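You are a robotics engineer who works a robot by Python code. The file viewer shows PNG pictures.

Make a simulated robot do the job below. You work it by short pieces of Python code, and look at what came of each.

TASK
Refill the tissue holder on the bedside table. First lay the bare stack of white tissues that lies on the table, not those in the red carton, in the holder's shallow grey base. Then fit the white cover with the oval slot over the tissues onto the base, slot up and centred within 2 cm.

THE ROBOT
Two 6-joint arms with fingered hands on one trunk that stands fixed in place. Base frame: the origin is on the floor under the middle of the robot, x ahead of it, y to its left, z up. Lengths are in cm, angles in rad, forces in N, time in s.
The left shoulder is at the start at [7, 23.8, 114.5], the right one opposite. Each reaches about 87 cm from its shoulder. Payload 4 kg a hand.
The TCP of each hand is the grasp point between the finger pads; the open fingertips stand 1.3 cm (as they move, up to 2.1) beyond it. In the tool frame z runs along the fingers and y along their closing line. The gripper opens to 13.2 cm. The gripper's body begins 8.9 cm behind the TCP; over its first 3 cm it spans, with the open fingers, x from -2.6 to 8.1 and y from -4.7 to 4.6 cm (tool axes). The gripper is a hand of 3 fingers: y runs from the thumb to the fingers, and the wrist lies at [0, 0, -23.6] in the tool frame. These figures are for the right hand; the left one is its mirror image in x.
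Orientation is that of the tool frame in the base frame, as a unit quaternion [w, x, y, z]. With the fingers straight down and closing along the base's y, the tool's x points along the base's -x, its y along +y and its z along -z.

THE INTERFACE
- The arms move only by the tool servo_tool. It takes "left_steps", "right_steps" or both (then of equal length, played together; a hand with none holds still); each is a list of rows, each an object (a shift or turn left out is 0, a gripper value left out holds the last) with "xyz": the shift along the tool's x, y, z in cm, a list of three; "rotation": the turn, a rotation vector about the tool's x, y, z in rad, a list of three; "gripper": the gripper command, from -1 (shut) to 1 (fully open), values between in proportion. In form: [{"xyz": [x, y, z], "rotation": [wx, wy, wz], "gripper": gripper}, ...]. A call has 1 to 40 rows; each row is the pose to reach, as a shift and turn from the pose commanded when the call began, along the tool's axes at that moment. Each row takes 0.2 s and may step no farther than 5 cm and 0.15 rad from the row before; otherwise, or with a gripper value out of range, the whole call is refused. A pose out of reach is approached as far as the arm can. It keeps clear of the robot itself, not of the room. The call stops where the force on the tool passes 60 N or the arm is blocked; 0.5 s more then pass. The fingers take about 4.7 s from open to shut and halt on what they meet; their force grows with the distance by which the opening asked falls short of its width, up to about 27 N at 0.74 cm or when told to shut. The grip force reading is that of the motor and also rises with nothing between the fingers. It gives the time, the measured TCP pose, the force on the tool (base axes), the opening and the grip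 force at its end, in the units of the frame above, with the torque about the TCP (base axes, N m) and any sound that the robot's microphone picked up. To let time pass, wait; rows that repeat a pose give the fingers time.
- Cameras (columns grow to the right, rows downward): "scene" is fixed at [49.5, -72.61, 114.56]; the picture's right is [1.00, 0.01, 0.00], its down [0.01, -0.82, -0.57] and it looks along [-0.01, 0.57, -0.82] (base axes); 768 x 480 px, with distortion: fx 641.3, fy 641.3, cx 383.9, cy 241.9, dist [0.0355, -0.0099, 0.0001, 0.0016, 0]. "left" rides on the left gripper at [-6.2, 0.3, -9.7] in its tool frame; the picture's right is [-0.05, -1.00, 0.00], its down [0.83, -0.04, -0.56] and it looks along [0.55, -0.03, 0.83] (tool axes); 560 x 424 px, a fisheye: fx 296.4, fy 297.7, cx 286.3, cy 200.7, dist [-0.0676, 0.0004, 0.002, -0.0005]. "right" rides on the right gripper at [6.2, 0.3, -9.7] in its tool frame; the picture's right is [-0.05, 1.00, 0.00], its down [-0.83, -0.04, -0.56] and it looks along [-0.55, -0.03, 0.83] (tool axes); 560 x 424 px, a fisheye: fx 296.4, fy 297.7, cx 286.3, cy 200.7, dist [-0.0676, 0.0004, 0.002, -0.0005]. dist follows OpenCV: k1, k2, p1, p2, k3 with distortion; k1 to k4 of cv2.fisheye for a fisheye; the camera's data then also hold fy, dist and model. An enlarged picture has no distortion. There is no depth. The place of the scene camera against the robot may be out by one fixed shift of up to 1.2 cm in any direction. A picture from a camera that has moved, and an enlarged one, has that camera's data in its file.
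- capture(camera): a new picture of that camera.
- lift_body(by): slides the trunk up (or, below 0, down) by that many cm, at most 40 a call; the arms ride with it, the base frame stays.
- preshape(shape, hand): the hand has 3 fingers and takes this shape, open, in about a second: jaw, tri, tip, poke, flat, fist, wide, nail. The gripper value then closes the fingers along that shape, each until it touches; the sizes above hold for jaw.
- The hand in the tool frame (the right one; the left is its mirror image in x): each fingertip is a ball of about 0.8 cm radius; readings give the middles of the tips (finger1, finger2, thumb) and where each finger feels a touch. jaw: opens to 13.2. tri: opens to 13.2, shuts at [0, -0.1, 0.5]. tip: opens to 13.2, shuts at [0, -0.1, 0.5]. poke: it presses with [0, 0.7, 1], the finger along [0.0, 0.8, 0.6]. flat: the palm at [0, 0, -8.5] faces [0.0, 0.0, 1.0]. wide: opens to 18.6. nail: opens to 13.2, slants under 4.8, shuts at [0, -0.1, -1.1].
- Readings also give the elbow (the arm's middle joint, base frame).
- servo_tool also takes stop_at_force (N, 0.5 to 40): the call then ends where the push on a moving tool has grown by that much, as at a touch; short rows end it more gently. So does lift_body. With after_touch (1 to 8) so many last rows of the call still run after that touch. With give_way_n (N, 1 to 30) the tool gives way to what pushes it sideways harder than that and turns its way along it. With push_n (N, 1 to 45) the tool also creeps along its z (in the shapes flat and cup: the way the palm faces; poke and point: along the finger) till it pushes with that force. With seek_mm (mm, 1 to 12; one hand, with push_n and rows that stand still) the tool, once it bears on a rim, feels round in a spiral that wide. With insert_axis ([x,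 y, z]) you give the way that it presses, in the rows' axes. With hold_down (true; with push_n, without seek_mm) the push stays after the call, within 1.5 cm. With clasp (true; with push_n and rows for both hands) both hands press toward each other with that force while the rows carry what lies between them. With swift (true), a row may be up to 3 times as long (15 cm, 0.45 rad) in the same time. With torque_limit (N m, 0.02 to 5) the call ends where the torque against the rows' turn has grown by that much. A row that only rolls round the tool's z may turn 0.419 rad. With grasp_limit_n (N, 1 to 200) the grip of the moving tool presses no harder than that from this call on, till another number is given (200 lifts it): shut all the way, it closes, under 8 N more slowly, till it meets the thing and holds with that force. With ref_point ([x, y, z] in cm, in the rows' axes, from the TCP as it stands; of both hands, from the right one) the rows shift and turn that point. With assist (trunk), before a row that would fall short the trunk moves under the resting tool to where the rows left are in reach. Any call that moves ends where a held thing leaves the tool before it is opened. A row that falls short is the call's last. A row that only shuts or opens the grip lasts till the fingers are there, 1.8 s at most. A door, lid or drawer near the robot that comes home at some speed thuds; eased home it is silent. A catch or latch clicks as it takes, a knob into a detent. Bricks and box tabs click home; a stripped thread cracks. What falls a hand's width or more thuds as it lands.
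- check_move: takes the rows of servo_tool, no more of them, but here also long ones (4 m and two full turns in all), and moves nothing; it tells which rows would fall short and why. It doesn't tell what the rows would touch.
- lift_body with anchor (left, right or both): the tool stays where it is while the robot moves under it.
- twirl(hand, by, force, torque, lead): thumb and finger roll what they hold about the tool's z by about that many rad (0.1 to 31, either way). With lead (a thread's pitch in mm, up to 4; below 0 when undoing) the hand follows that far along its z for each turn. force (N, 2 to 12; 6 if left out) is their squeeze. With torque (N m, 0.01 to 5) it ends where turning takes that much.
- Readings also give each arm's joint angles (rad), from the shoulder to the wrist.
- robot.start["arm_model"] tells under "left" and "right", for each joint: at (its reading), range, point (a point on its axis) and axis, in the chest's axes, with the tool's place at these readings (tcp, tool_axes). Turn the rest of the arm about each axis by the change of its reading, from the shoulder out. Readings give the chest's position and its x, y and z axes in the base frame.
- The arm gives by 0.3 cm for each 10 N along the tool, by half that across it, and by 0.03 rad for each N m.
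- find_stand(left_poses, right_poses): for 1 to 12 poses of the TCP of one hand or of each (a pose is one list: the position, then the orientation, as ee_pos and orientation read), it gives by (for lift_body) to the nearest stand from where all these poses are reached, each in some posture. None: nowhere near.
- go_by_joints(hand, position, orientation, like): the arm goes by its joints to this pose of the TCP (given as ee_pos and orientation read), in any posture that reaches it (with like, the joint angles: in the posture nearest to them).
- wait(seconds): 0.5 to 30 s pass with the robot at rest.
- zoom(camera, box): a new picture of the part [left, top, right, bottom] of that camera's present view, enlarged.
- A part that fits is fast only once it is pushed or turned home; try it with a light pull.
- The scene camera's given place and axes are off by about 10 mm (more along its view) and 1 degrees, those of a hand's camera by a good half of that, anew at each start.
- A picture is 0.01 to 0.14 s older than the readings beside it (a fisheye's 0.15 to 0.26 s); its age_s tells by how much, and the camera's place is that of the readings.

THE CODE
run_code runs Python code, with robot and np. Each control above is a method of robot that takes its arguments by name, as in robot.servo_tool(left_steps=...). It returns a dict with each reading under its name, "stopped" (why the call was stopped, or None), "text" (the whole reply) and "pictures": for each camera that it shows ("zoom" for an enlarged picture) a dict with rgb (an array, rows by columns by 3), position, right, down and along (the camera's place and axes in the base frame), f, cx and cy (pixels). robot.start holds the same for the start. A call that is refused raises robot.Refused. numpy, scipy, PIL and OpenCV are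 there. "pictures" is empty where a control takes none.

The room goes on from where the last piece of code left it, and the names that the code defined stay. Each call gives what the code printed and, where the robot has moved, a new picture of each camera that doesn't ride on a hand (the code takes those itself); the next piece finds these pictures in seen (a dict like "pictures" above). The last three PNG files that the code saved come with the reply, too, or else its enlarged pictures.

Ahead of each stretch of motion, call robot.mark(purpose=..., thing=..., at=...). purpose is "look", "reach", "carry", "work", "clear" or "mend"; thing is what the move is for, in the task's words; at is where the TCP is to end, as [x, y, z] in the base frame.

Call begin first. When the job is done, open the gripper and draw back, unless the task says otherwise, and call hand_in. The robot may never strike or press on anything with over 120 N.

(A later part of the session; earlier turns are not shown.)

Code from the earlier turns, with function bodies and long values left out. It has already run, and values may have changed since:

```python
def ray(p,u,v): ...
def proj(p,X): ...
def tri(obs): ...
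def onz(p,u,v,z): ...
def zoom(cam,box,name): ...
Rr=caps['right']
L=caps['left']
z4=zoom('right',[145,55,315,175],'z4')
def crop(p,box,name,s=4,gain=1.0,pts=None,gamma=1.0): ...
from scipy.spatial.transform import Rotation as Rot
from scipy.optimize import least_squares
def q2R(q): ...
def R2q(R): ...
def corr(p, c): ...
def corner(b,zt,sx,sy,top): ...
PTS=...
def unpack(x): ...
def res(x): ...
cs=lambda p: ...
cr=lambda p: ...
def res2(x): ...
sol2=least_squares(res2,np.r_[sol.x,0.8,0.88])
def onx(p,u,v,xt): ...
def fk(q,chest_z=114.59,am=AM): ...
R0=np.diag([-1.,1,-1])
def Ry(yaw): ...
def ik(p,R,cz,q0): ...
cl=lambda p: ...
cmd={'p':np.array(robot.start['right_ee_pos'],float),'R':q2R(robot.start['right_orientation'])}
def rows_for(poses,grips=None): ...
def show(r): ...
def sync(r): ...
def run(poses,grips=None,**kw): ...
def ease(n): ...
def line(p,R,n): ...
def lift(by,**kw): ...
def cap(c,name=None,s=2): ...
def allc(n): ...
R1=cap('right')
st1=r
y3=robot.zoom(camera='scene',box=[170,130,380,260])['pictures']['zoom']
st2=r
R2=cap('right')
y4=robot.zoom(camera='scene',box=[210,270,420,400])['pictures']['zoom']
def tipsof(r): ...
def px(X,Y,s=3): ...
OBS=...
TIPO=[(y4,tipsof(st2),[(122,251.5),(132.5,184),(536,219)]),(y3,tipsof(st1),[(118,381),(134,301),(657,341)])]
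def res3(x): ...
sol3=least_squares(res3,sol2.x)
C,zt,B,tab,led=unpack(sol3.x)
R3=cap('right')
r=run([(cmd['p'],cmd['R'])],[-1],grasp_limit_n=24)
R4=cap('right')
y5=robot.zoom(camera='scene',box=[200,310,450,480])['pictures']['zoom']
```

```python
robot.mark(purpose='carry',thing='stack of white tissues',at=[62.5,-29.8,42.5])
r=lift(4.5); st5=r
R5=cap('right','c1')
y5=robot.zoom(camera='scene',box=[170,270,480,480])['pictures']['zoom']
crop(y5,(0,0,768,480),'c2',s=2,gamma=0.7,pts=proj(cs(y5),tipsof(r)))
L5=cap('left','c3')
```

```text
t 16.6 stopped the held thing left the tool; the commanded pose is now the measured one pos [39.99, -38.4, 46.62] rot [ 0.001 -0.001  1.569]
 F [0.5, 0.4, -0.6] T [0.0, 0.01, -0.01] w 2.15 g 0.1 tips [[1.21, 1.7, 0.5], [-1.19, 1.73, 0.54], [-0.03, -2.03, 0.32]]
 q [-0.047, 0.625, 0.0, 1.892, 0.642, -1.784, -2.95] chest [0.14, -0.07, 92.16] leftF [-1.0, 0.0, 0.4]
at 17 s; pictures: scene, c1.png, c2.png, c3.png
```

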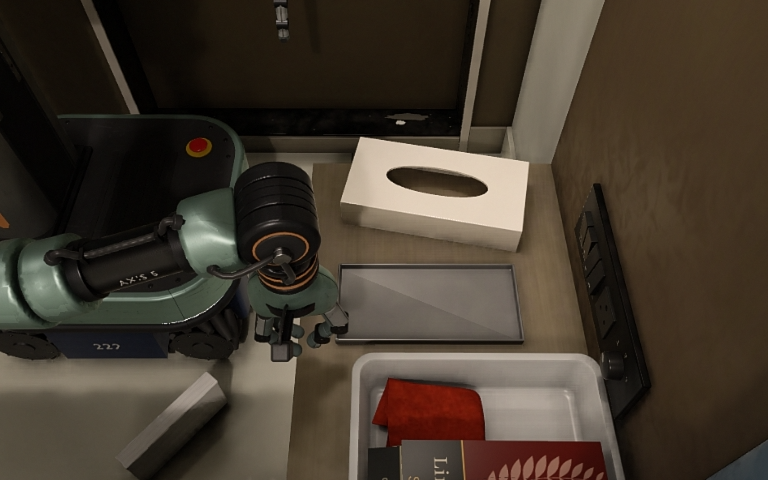

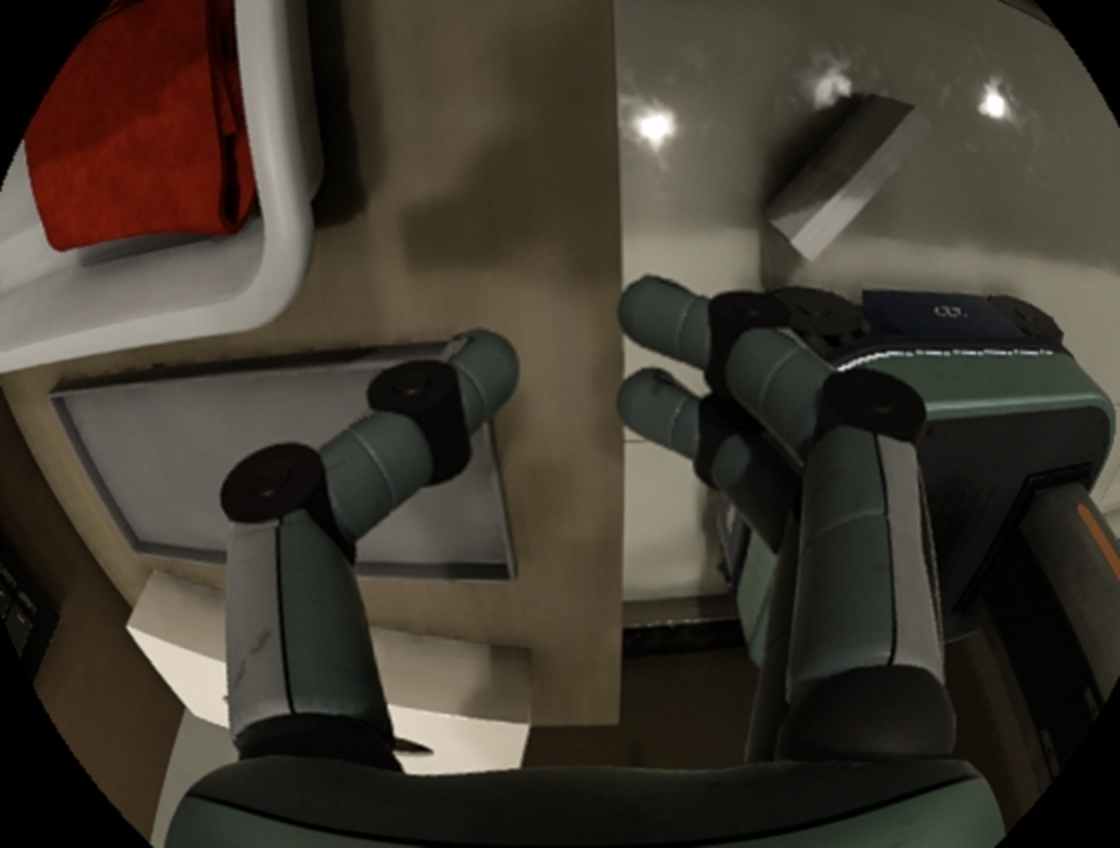

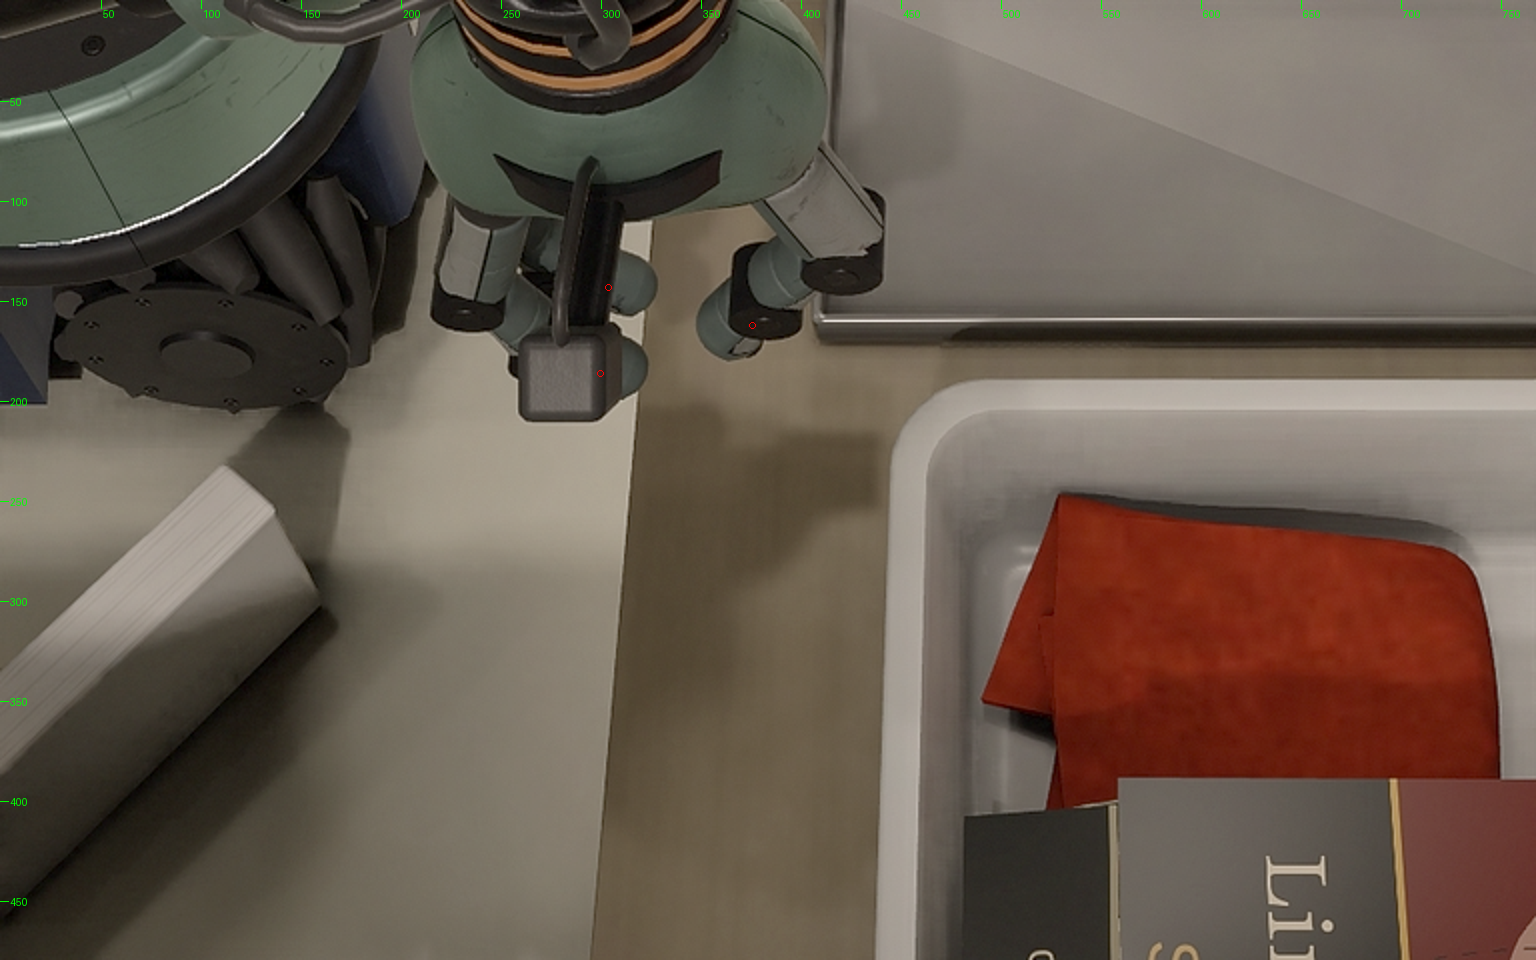

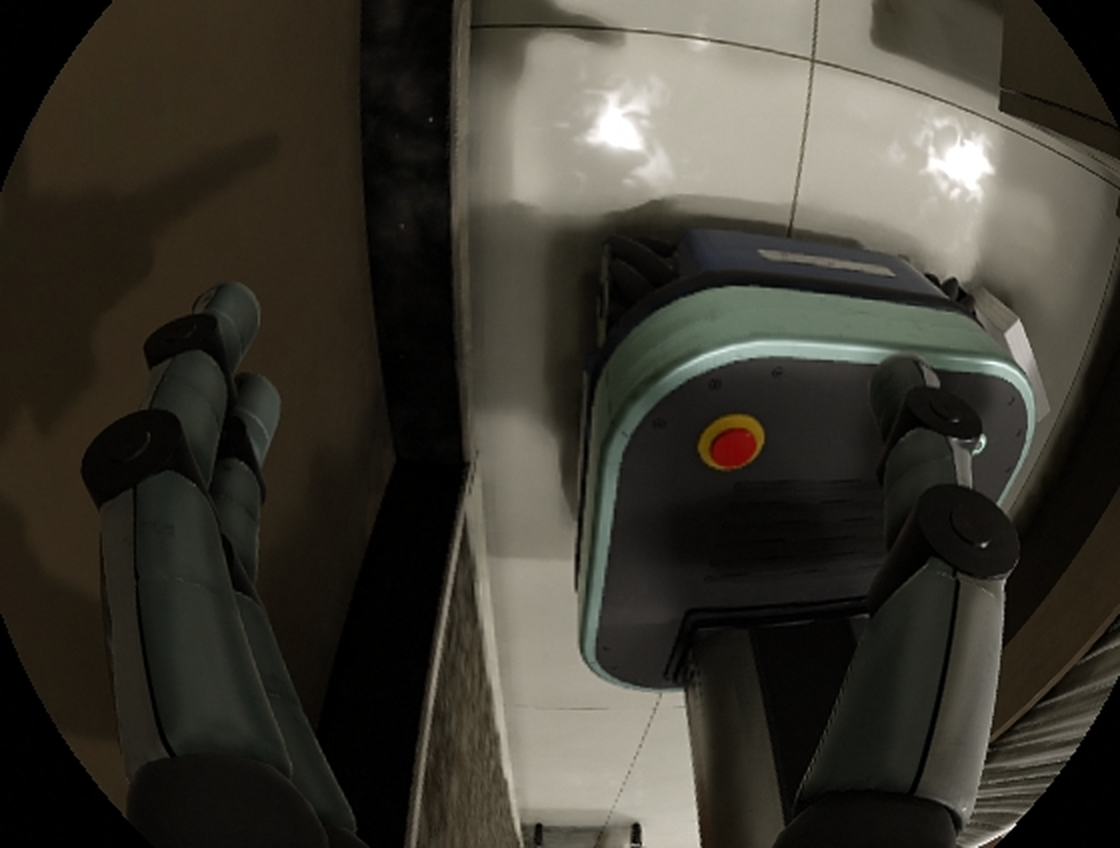

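```python
print(st5['text'])
S6=cap('scene');R6=cap('right')
w1=zoom('scene',[70,330,310,480],'w1')
w2=zoom('right',[360,25,490,155],'w2')
w3=zoom('left',[460,120,550,230],'w3')
crop(w1,(0,0,768,480),'c1',s=2,gamma=0.6)
crop(w2,(0,0,560,560),'c2',s=2,gamma=0.6)
crop(w3,(0,0,560,560),'c3',s=2,gamma=0.6)
```

```text
time_s: 16.6
left_ee_pos: [32.88, 23.66, 47.29]
left_orientation: [0.0, 0.001, 1.0, 0.0]
left_wrist_force: [-1.0, 0.0, 0.4]
left_ft_torque: [-0.01, 0.0, 0.04]
left_width: 13.18
left_gripper_force: 0.1
left_shape: jaw
left_fingertips: [[-1.27, 7.42, 0.52], [1.23, 7.4, 0.47], [-0.03, -7.46, 0.36]]
left_joint angles: [-0.22, 0.0, 0.0, 2.231, 0.0, -2.009, 1.571]
left_elbow: [3.07, 23.58, 60.18]
right_ee_pos: [39.99, -38.4, 46.62]
right_orientation: [0.0, -0.707, 0.708, 0.001]
right_wrist_force: [0.5, 0.4, -0.6]
right_ft_torque: [0.0, 0.01, -0.01]
right_width: 2.15
right_gripper_force: 0.1
right_shape: jaw
right_fingertips: [[1.21, 1.7, 0.5], [-1.19, 1.73, 0.54], [-0.03, -2.03, 0.32]]
right_joint angles: [-0.047, 0.625, 0.0, 1.892, 0.642, -1.784, -2.95]
right_elbow: [8.83, -42.5, 65.86]
trunk travel left (down, up): [-36.6, 57.4]
chest position: [0.14, -0.07, 92.16]
chest axes: [[1.0, 0.0, -0.0013], [0.0, 1.0, 0.0007], [0.0013, -0.0007, 1.0]]
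stopped: the held thing left the tool; the commanded pose is now the measured one
w1 (480, 768, 3) {'position': array([ 49.5 , -72.61, 114.56]), 'right': array([1.   , 0.012, 0.   ]), 'down': array([ 0.01 , -0.819, -0.574]), 'along': array([-0.007,  0.574, -0.819]), 'f': 2059.7, 'cx': 1003.3, 'cy': -281.1, 'age_s': 0.066}
w2 (560, 560, 3) {'position': array([ 39.73, -44.52,  56.33]), 'right': array([-0.999,  0.053,  0.001]), 'down': array([0.044, 0.83 , 0.556]), 'along': array([ 0.029,  0.555, -0.831]), 'f': 668.6, 'cx': -172.5, 'cy': 647.4, 'age_s': 0.197}
w3 (560, 560, 3) {'position': array([39.28, 24.11, 56.95]), 'right': array([ 0.053, -0.999, -0.001]), 'down': array([-0.83 , -0.045,  0.555]), 'along': array([-0.555, -0.029, -0.832]), 'f': 713.4, 'cx': -490.7, 'cy': 384.8, 'age_s': 0.186}
at 17 s; pictures: c1.png, c2.png, c3.png
```

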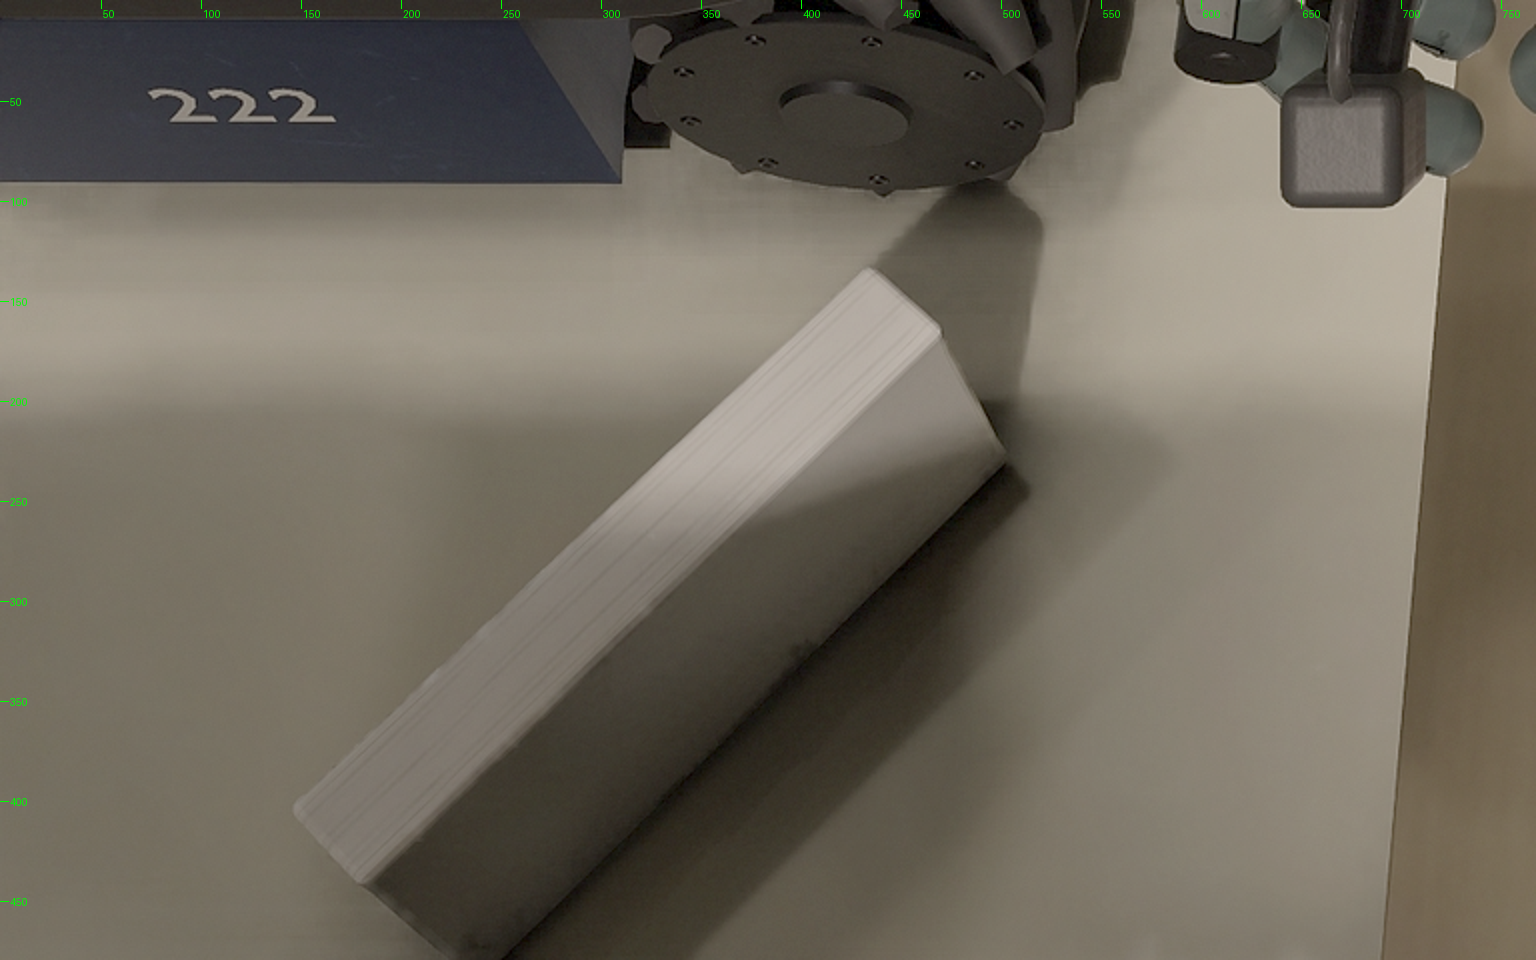

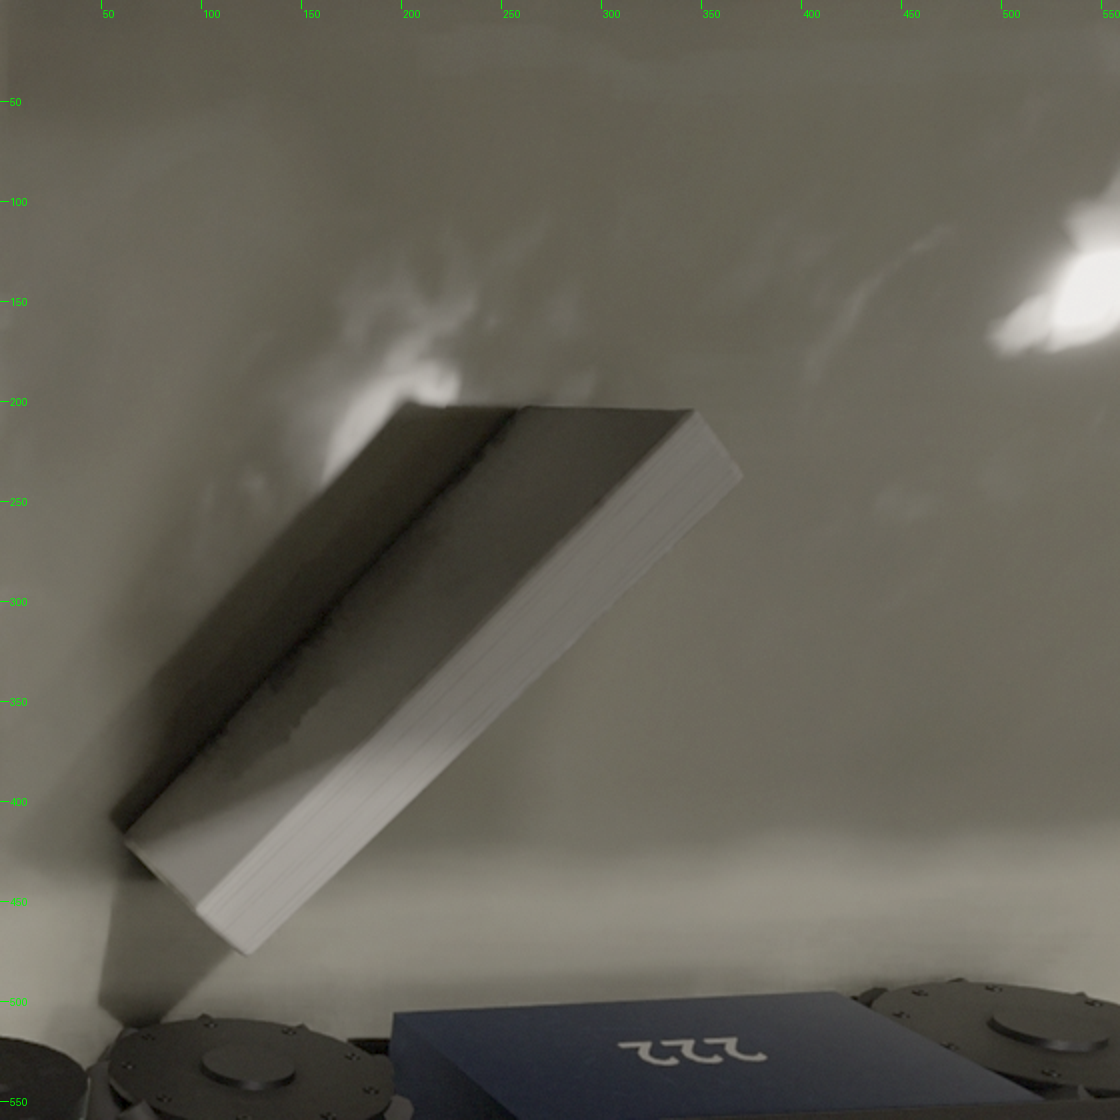

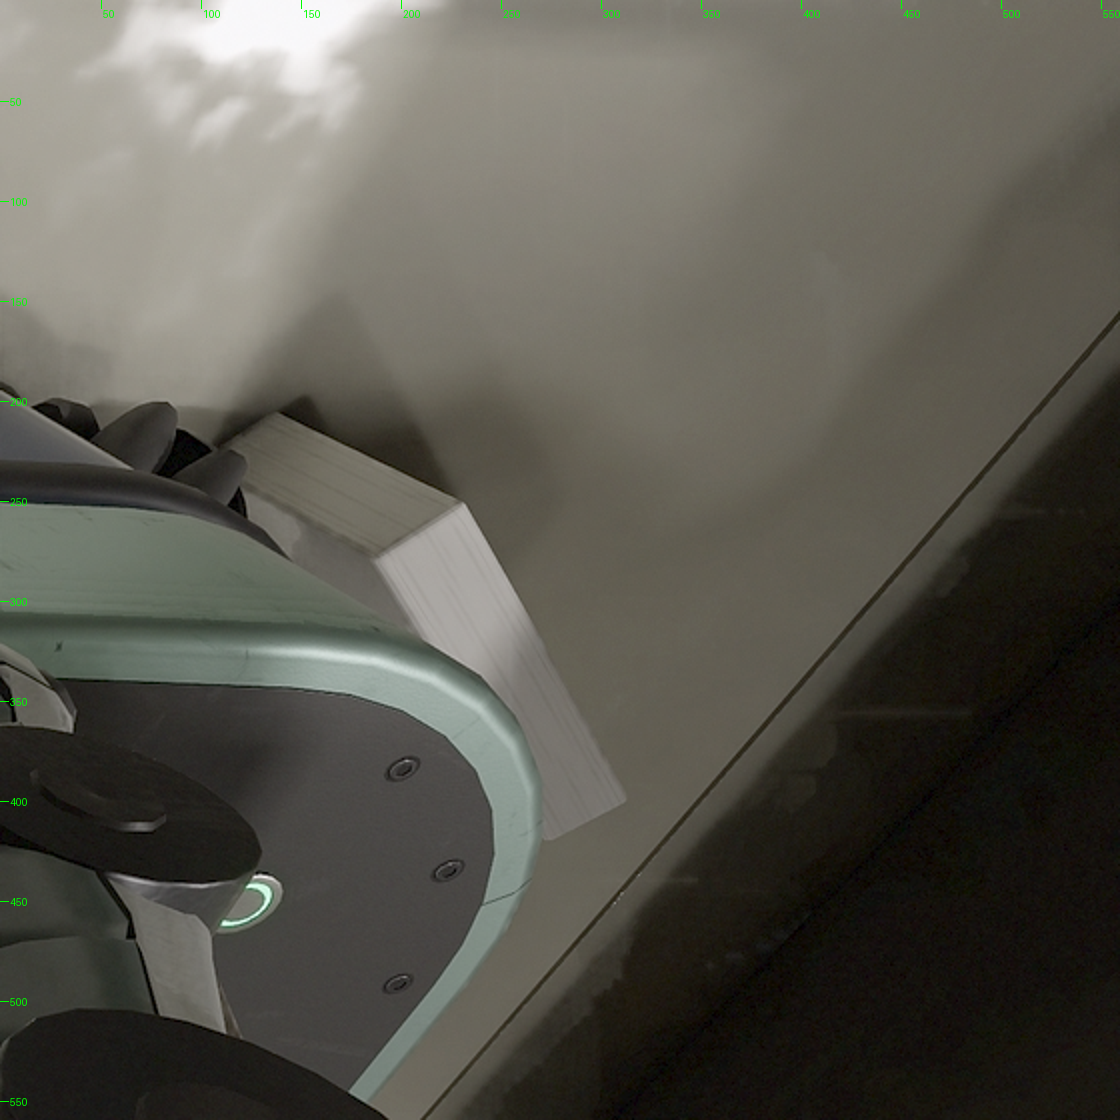

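```python
p2=lambda X,Y:px(X,Y,2)
FC={}
for n,o in {
'top +end near':[(cs(w1),*p2(943,329)),(cr(w2),*p2(195,911)),(cl(w3),*p2(464,501))],
'top +end far':[(cs(w1),*p2(869,266)),(cr(w2),*p2(248,956)),(cl(w3),*p2(376,559))],
'top -end near':[(cs(w1),*p2(362,885)),(cr(w2),*p2(694,409)),(cl(w3),*p2(627,800))],
'top -end far':[(cs(w1),*p2(291,807)),(cr(w2),*p2(744,475))],
'bot +end near':[(cs(w1),*p2(1008,458)),(cr(w2),*p2(121,838)),(cl(w3),*p2(275,410))]}.items():
    FC[n]=tri(o)[0];print(n,*tri(o))
print('bot -end near',onz(cr(w2),*p2(525,406),0))
# bed edge, table corner
print('floor line near bed',onz(cr(Rr),410/2,100/2,0),onz(cl(w3),*p2(800,690),0))
print('table -y corner',onz(cr(z4),7,279,zt))
print('base side',onz(cs(w1),*p2(880,195),0))
for z in [15,20,25,30,35,40,50,55]: print(z,'bedframe edge',onz(cr(Rr),372/2,100/2,z),'cover edge',onz(cr(Rr),262/2,100/2,z),onz(cr(Rr),70/2,100/2,z))
crop(Rr,(0,0,300,300),'c1',s=4,gamma=0.5)
crop(L,(380,40,560,424),'c2',s=3,gamma=0.5)
crop(L5,(380,0,560,424),'c3',s=3,gamma=0.5)
```

```text
top +end near [ 20.782 -27.93    9.358] [0.13, 0.11, 0.06]
top +end far [ 18.486 -26.118   9.353] [0.14, 0.11, 0.11]
top -end near [  8.521 -42.532   9.349] [0.13, 0.1, 0.1]
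top -end far [  6.773 -40.838  10.084] [0.08, 0.08]
bot +end near [ 20.747 -27.969   0.072] [0.13, 0.12, 0.08]
bot -end near [  8.514 -42.607  -0.   ]
floor line near bed [ 32.618 -59.327   0.   ] [  8.842 -59.369   0.   ]
table -y corner [ 38.233 -60.918  39.624]
base side [ 15.853 -19.678   0.   ]
15 bedframe edge [ 31.069 -59.688  15.   ] cover edge [ 27.675 -74.173  15.   ] [  14.797 -111.766   15.   ]
20 bedframe edge [ 30.885 -57.966  20.   ] cover edge [ 27.751 -71.345  20.   ] [  15.856 -106.067   20.   ]
25 bedframe edge [ 30.702 -56.244  25.   ] cover edge [ 27.826 -68.516  25.   ] [  16.915 -100.367   25.   ]
30 bedframe edge [ 30.518 -54.522  30.   ] cover edge [ 27.902 -65.688  30.   ] [ 17.975 -94.667  30.   ]
35 bedframe edge [ 30.334 -52.8    35.   ] cover edge [ 27.977 -62.86   35.   ] [ 19.034 -88.967  35.   ]
40 bedframe edge [ 30.151 -51.078  40.   ] cover edge [ 28.053 -60.031  40.   ] [ 20.093 -83.267  40.   ]
50 bedframe edge [ 29.783 -47.634  50.   ] cover edge [ 28.204 -54.374  50.   ] [ 22.212 -71.867  50.   ]
55 bedframe edge [ 29.6   -45.912  55.   ] cover edge [ 28.28  -51.546  55.   ] [ 23.271 -66.167  55.   ]
at 17 s; pictures: c1.png, c2.png, c3.png
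```

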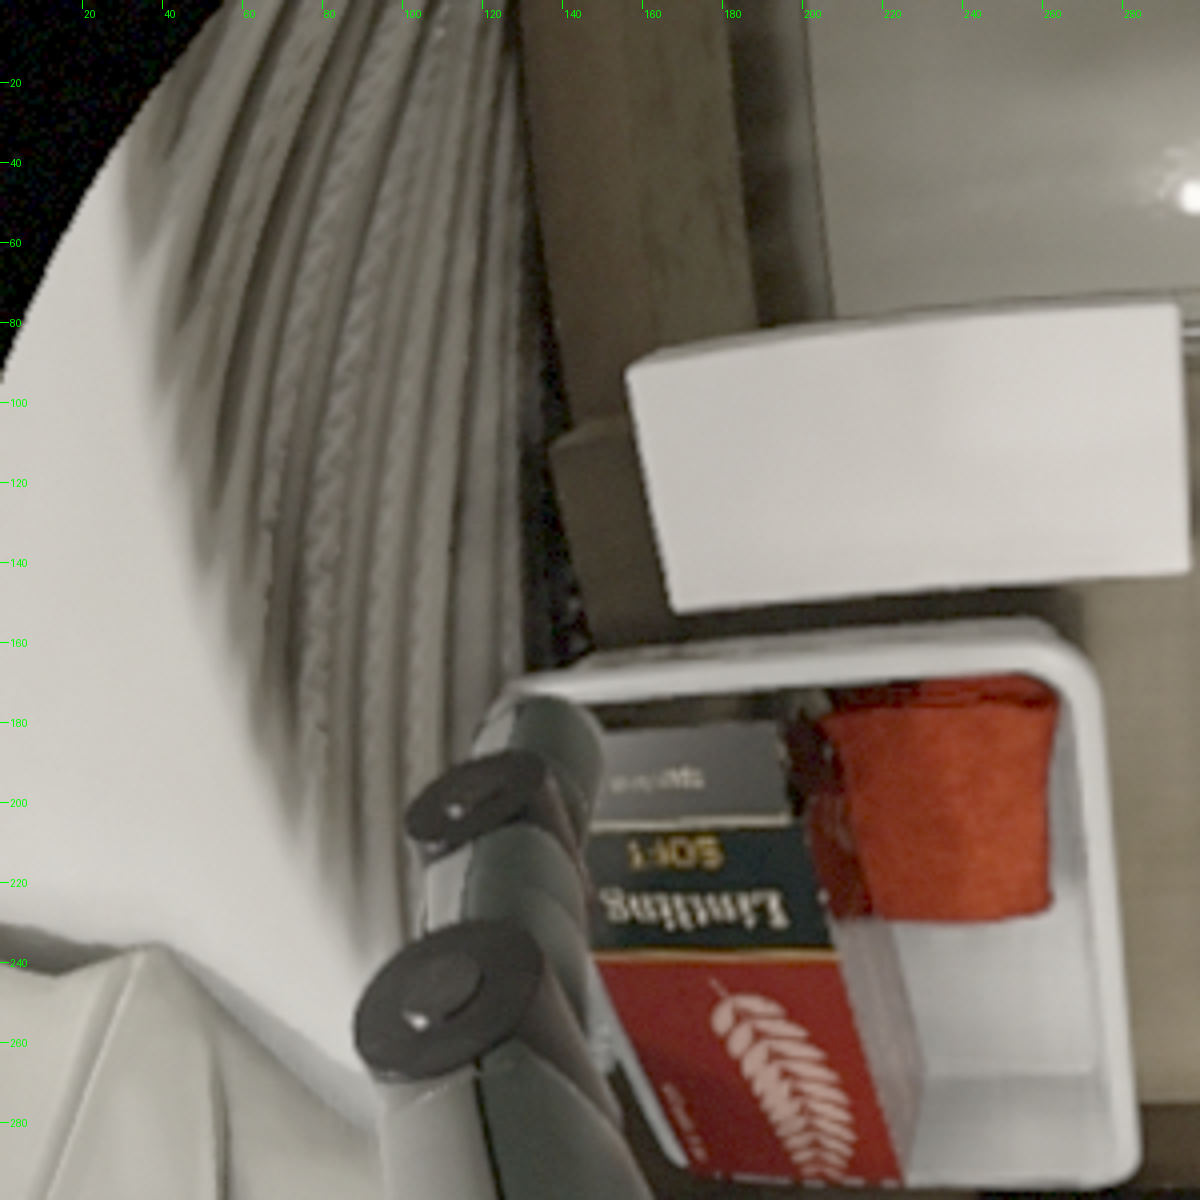

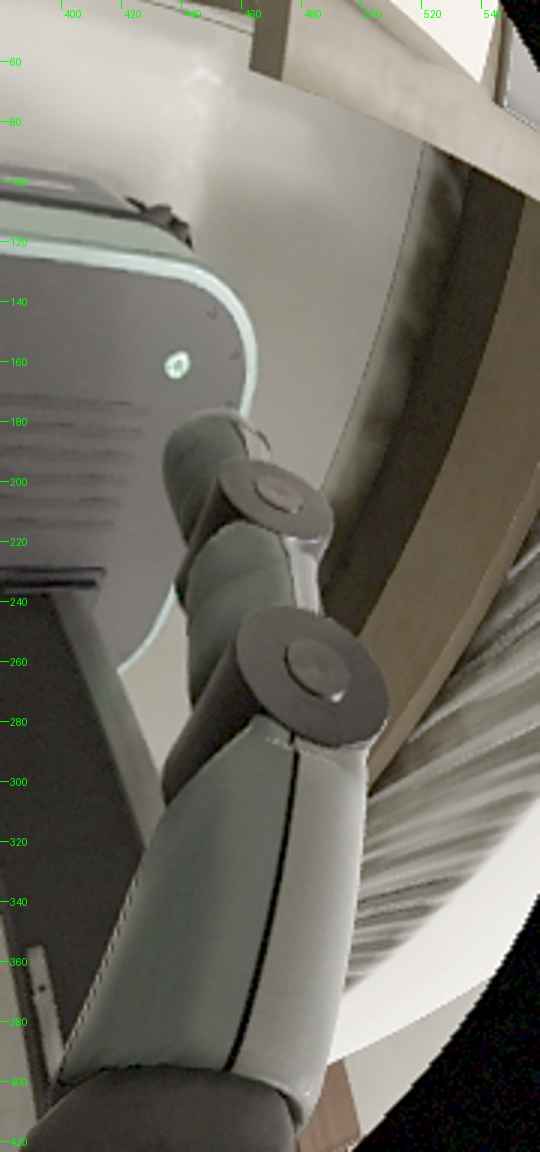

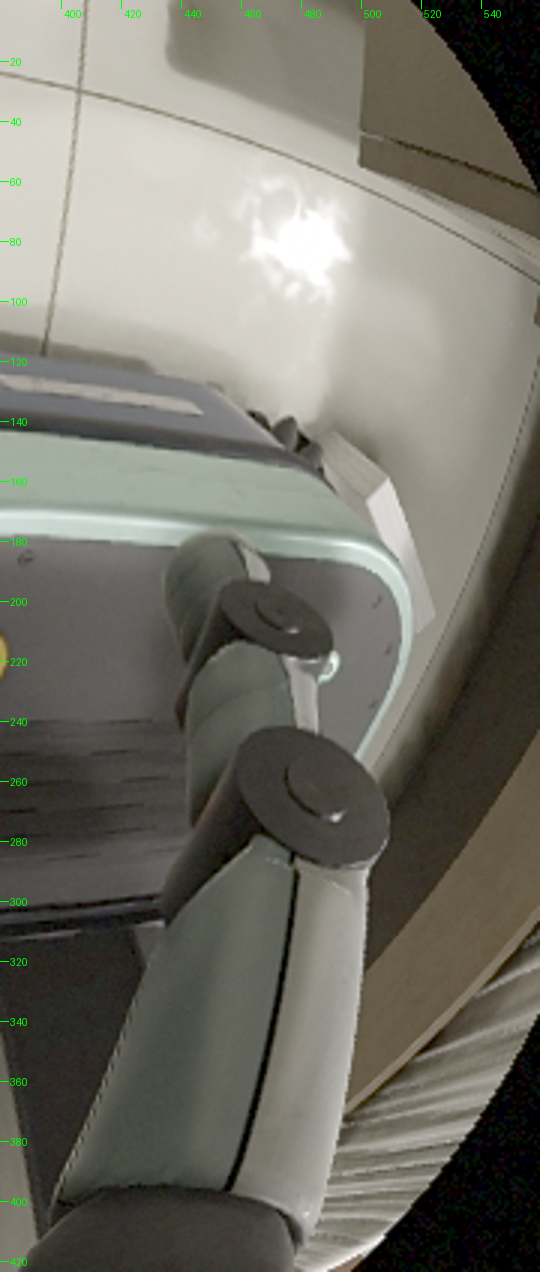

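```python
u=FC['top +end near']-FC['top -end near'];u[2]=0;u/=np.linalg.norm(u); yawF=np.arctan2(u[1],u[0])
nrm=np.array([-u[1],u[0],0]); cF=(FC['top +end near']+FC['top -end near'])/2+1.45*nrm
print(cF,yawF)
def Rtilt(phi): return Rot.from_rotvec([-phi,0,0]).as_matrix()@R0
print(Rtilt(0.8))
keys=[([40,-38.4,46.6],Ry(1.57)),([32,-37.5,45],Ry(1.35)),([26,-36.5,39],Ry(1.15)),([20,-35.3,31],Ry(1.0)),([13.5,-34.3,22],Ry(yawF)),([13.5,-34.3,14],Ry(yawF)),([13.5,-34.3,6.6],Ry(yawF)),
([16,-35,25],Ry(0.8)),([22,-35,40],Ry(0.6)),([25,-34,50],Ry(0.5)),([35,-32,54],Ry(0.3)),([45,-30,54],Rtilt(0.4)),([55,-29,50],Rtilt(0.8)),([55,-30,45],Rtilt(0.85)),([55,-24,50],Rtilt(0.85))]
for cz in [84,92.16,98,104]:
    print('cz',cz); q=np.array(st5['right_joint angles'])
    for p,R in keys:
        q1,e=ik(np.array(p),R,cz,q)
        if e<0.1:q=q1
        print('  ',p,np.round(q1,2),round(e,2),np.round(fk(q1,cz)[2][3],1))
```

```text
[ 13.541 -34.298   9.353] 0.872332453883539
[[-1.     0.     0.   ]
 [ 0.     0.697 -0.717]
 [ 0.    -0.717 -0.697]]
cz 84
   [40, -38.4, 46.6] [ 0.03  0.77 -0.    2.03  0.84 -1.92 -2.81] 0.0 [ 10.7 -46.3  61.3]
   [32, -37.5, 45] [-0.42  1.29  0.    2.26  1.09 -1.42 -2.25] 0.0 [  6.  -54.6  74.7]
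   [26, -36.5, 39] [-0.71  1.28 -0.    2.3   0.88 -1.22 -1.97] 0.0 [  3.2 -54.6  75.2]
   [20, -35.3, 31] [-0.8   0.8   0.    2.2   0.55 -1.27 -2.11] 0.0 [ -7.  -46.9  66.4]
   [13.5, -34.3, 22] [-0.86  0.47  0.    1.96  0.35 -1.08 -2.24] 0.0 [-12.6 -38.5  63.1]
   [13.5, -34.3, 14] [-0.69  0.32 -0.    1.63  0.31 -0.93 -2.42] 0.0 [-10.2 -33.9  58.7]
   [13.5, -34.3, 6.6] [-0.51  0.23  0.    1.24  0.3  -0.75 -2.55] 0.0 [ -5.6 -31.3  55.3]
   [16, -35, 25] [-0.84  0.58 -0.    2.05  0.41 -1.15 -2.09] 0.0 [-11.  -41.4  63.9]
   [22, -35, 40] [-0.93  1.57 -0.    2.42  0.78 -1.03 -1.08] 0.87 [  8.7 -55.9  81.7]
   [25, -34, 50] [-0.51  1.57 -0.    2.56  1.14 -1.35 -1.03] 2.72 [  9.5 -55.9  82.6]
   [35, -32, 54] [ 0.08  0.75  0.    2.35  0.98 -2.18 -1.24] 0.0 [ 11.8 -45.8  61. ]
   [45, -30, 54] [ 0.36 -0.14  0.    2.01 -0.72 -2.26 -2.02] 0.0 [ 20.8 -19.3  55.4]
   [55, -29, 50] [ 0.5  -0.3   0.    1.4  -1.11 -1.84 -1.78] 0.0 [ 24.4 -14.5  58.7]
   [55, -30, 45] [ 0.47 -0.27  0.    1.27 -1.1  -1.75 -1.66] 0.0 [ 23.6 -15.4  57.8]
   [55, -24, 50] [ 0.52 -0.42  0.    1.29 -1.25 -1.83 -1.7 ] 0.0 [ 24.1 -10.9  60.1]
cz 92.16
   [40, -38.4, 46.6] [-0.04  0.61  0.    1.88  0.63 -1.78 -2.96] 0.0 [  8.9 -42.3  65.9]
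   [32, -37.5, 45] [-0.37  0.8   0.    2.09  0.74 -1.59 -2.55] 0.0 [  1.8 -46.9  70.4]
   [26, -36.5, 39] [-0.57  0.71  0.    2.08  0.59 -1.41 -2.39] 0.0 [ -3.6 -44.8  70.2]
   [20, -35.3, 31] [-0.67  0.49 -0.    1.92  0.41 -1.21 -2.4 ] 0.0 [ -8.3 -39.   68.3]
   [13.5, -34.3, 22] [-0.69  0.32  0.    1.62  0.31 -0.93 -2.42] 0.0 [-10.1 -33.8  66.8]
   [13.5, -34.3, 14] [-0.49  0.23 -0.    1.19  0.31 -0.72 -2.57] 0.0 [ -4.9 -31.1  63.2]
   [13.5, -34.3, 6.6] [-0.14  0.17 -0.    0.48  0.47 -0.38 -2.86] 0.0 [  5.6 -29.3  60.5]
   [16, -35, 25] [-0.69  0.38 -0.    1.73  0.34 -1.03 -2.3 ] 0.0 [ -9.6 -35.7  67.3]
   [22, -35, 40] [-0.73  0.77  0.    2.2   0.57 -1.35 -1.74] 0.0 [ -6.  -46.3  73.1]
   [25, -34, 50] [-0.77  1.48 -0.    2.43  0.9  -1.15 -1.1 ] 0.0 [  7.2 -55.8  88.2]
   [35, -32, 54] [-0.1   0.6   0.    2.26  0.68 -2.03 -1.46] 0.0 [  7.4 -42.   65.6]
   [45, -30, 54] [ 0.21 -0.13  0.    1.91 -0.6  -2.06 -1.85] 0.0 [ 16.6 -19.8  61.8]
   [55, -29, 50] [ 0.46 -0.26  0.    1.21 -1.04 -1.71 -1.59] 0.0 [ 23.5 -15.7  65.9]
   [55, -30, 45] [ 0.48 -0.23 -0.    1.   -1.04 -1.61 -1.43] 0.0 [ 24.1 -16.6  65.9]
   [55, -24, 50] [ 0.5  -0.36 -0.    1.08 -1.16 -1.72 -1.48] 0.0 [ 24.  -12.5  67.4]
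cz 98
   [40, -38.4, 46.6] [-0.06  0.51 -0.    1.74  0.51 -1.66 -3.06] 0.0 [  8.3 -39.5  70. ]
   [32, -37.5, 45] [-0.35  0.62  0.    1.94  0.58 -1.53 -2.71] 0.0 [  0.9 -42.4  72.4]
   [26, -36.5, 39] [-0.51  0.53  0.    1.89  0.47 -1.34 -2.56] 0.0 [ -3.9 -40.   72.4]
   [20, -35.3, 31] [-0.58  0.37 -0.    1.69  0.35 -1.1  -2.52] 0.0 [ -6.9 -35.5  71.4]
   [13.5, -34.3, 22] [-0.55  0.25 -0.    1.32  0.3  -0.79 -2.53] 0.0 [ -6.6 -31.7  70. ]
   [13.5, -34.3, 14] [-0.25  0.18 -0.    0.71  0.38 -0.49 -2.74] 0.0 [  2.  -29.6  66.8]
   [13.5, -34.3, 6.6] [-0.    0.15 -0.    0.19  0.64 -0.22 -3.07] 5.02 [  9.9 -28.5  66.4]
   [16, -35, 25] [-0.56  0.29 -0.    1.46  0.32 -0.9  -2.41] 0.0 [ -6.9 -33.1  70.5]
   [22, -35, 40] [-0.65  0.55  0.    2.01  0.44 -1.31 -1.94] 0.0 [ -7.3 -40.5  74.5]
   [25, -34, 50] [-0.62  0.82  0.    2.28  0.64 -1.49 -1.57] 0.0 [ -3.3 -47.4  78.6]
   [35, -32, 54] [-0.17  0.49 -0.    2.14  0.51 -1.91 -1.6 ] 0.0 [  5.1 -38.8  69.6]
   [45, -30, 54] [ 0.15 -0.11  0.    1.8  -0.54 -1.9  -1.75] 0.0 [ 14.6 -20.3  67. ]
   [55, -29, 50] [ 0.48 -0.23 -0.    1.   -1.   -1.61 -1.43] 0.0 [ 24.1 -16.5  71.8]
   [55, -30, 45] [ 0.57 -0.2  -0.    0.67 -1.02 -1.48 -1.23] 0.0 [ 26.4 -17.5  73.2]
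   [55, -24, 50] [ 0.54 -0.32 -0.    0.83 -1.1  -1.62 -1.3 ] 0.0 [ 25.3 -13.7  73.6]
cz 104
   [40, -38.4, 46.6] [-0.04  0.42  0.    1.56  0.42 -1.51 -3.15] 0.0 [  8.7 -37.   74.7]
   [32, -37.5, 45] [-0.31  0.48 -0.    1.74  0.46 -1.42 -2.84] 0.0 [  1.2 -38.6  76. ]
   [26, -36.5, 39] [-0.43  0.4   0.    1.66  0.39 -1.22 -2.68] 0.0 [ -2.7 -36.4  76. ]
   [20, -35.3, 31] [-0.46  0.29  0.    1.41  0.32 -0.95 -2.63] 0.0 [ -4.  -33.   75.2]
   [13.5, -34.3, 22] [-0.35  0.19 -0.    0.91  0.34 -0.58 -2.66] 0.0 [ -1.  -30.1  73.5]
   [13.5, -34.3, 14] [ 0.    0.15 -0.    0.19  0.66 -0.23 -3.09] 3.65 [ 10.  -28.7  72.4]
   [13.5, -34.3, 6.6] [-0.01  0.13  0.    0.19  0.58 -0.19 -3.01] 10.91 [  9.6 -28.1  72.3]
   [16, -35, 25] [-0.4   0.23 -0.    1.11  0.32 -0.72 -2.53] 0.0 [ -2.4 -31.2  74.1]
   [22, -35, 40] [-0.57  0.4  -0.    1.79  0.36 -1.2  -2.08] 0.0 [ -6.4 -36.5  77.6]
   [25, -34, 50] [-0.58  0.57 -0.    2.1   0.48 -1.46 -1.79] 0.0 [ -5.2 -41.2  79.9]
   [35, -32, 54] [-0.21  0.38  0.    2.    0.38 -1.76 -1.71] 0.0 [  3.7 -35.9  74.4]
   [45, -30, 54] [ 0.11 -0.09 -0.    1.65 -0.5  -1.74 -1.65] 0.0 [ 13.5 -20.8  72.7]
   [55, -29, 50] [ 0.58 -0.2   0.    0.65 -0.97 -1.46 -1.22] 0.0 [ 26.6 -17.4  79.4]
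   [55, -30, 45] [ 0.74 -0.18  0.    0.19 -1.02 -1.28 -0.96] 1.56 [ 30.4 -18.3  82.8]
   [55, -24, 50] [ 0.8  -0.28  0.    0.19 -1.03 -1.43 -0.95] 0.12 [ 31.1 -15.   84.7]
at 17 s; pictures: none, as the robot has not moved
```

```python
from scipy.interpolate import PchipInterpolator
def spline(way,n):
    Ps=np.array([cmd['p']]+[np.array(w[0],float) for w in way]); Rs=[cmd['R']]+[w[1] for w in way]
    d=np.r_[0,np.cumsum([np.linalg.norm(Ps[i+1]-Ps[i])+8*Rot.from_matrix(Rs[i].T@Rs[i+1]).magnitude() for i in range(len(Ps)-1)])]; d/=d[-1]
    f=PchipInterpolator(d,Ps); g=PchipInterpolator(d,[Rot.from_matrix(Rs[0].T@R).as_rotvec() for R in Rs])
    out=[(f(s),Rs[0]@Rot.from_rotvec(g(s)).as_matrix()) for s in np.minimum(ease(n),1)]
    a=[(cmd['p'],cmd['R'])]+out
    print('max step',max(np.linalg.norm(a[i+1][0]-a[i][0]) for i in range(n)),max(Rot.from_matrix(a[i][1].T@a[i+1][1]).magnitude() for i in range(n)))
    return out
ps=spline([([31,-37.3,45.5],Ry(1.35)),([24,-36.2,38],Ry(1.15)),([16.5,-34.8,26],Ry(0.95)),([13.55,-34.3,14.3],Ry(yawF))],18)
ck=robot.check_move(right_steps=rows_for(ps)); print(ck['text'])
if 'every row is in reach' in ck['text']:
    robot.mark(purpose='mend',thing='stack of white tissues',at=[13.55,-34.3,6.5])
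    r=run(ps,[0.0]*18); st7=r
    R7=cap('right')
    fl=[cF+a*9.53*u+b*1.45*nrm-[0,0,t] for a in(-1,1) for b in(-1,1) for t in (0,9.35)]
    crop(R7,(0,0,560,424),'c1',s=3,gamma=0.7,pts=proj(cr(R7),fl+tipsof(r)))
```

```text
max step 3.302041420707742 0.057740796880349034
every row is in reach
right fingertips at the last pose, as now bent (base frame): [[12.2, -34.7, 13.8], [13.7, -32.9, 13.8], [14.4, -35.0, 14.0]]
t 22.1 stopped None pos [13.44, -34.52, 14.26] rot [0.003 0.001 0.88 ]
 F [0.1, 0.2, 0.0] T [0.03, 0.03, -0.01] w 6.51 g 0.1 tips [[1.19, 4.12, 0.54], [-1.21, 4.13, 0.49], [-0.01, -4.18, 0.38]]
 q [-0.499, 0.236, 0.0, 1.218, 0.312, -0.733, -2.569] chest [0.12, -0.11, 92.06] leftF [1.1, 0.6, -0.4]
  {"right joints allow a turn about the tool's z of": [5.585, -0.349]}
at 22 s; pictures: scene, c1.png
```

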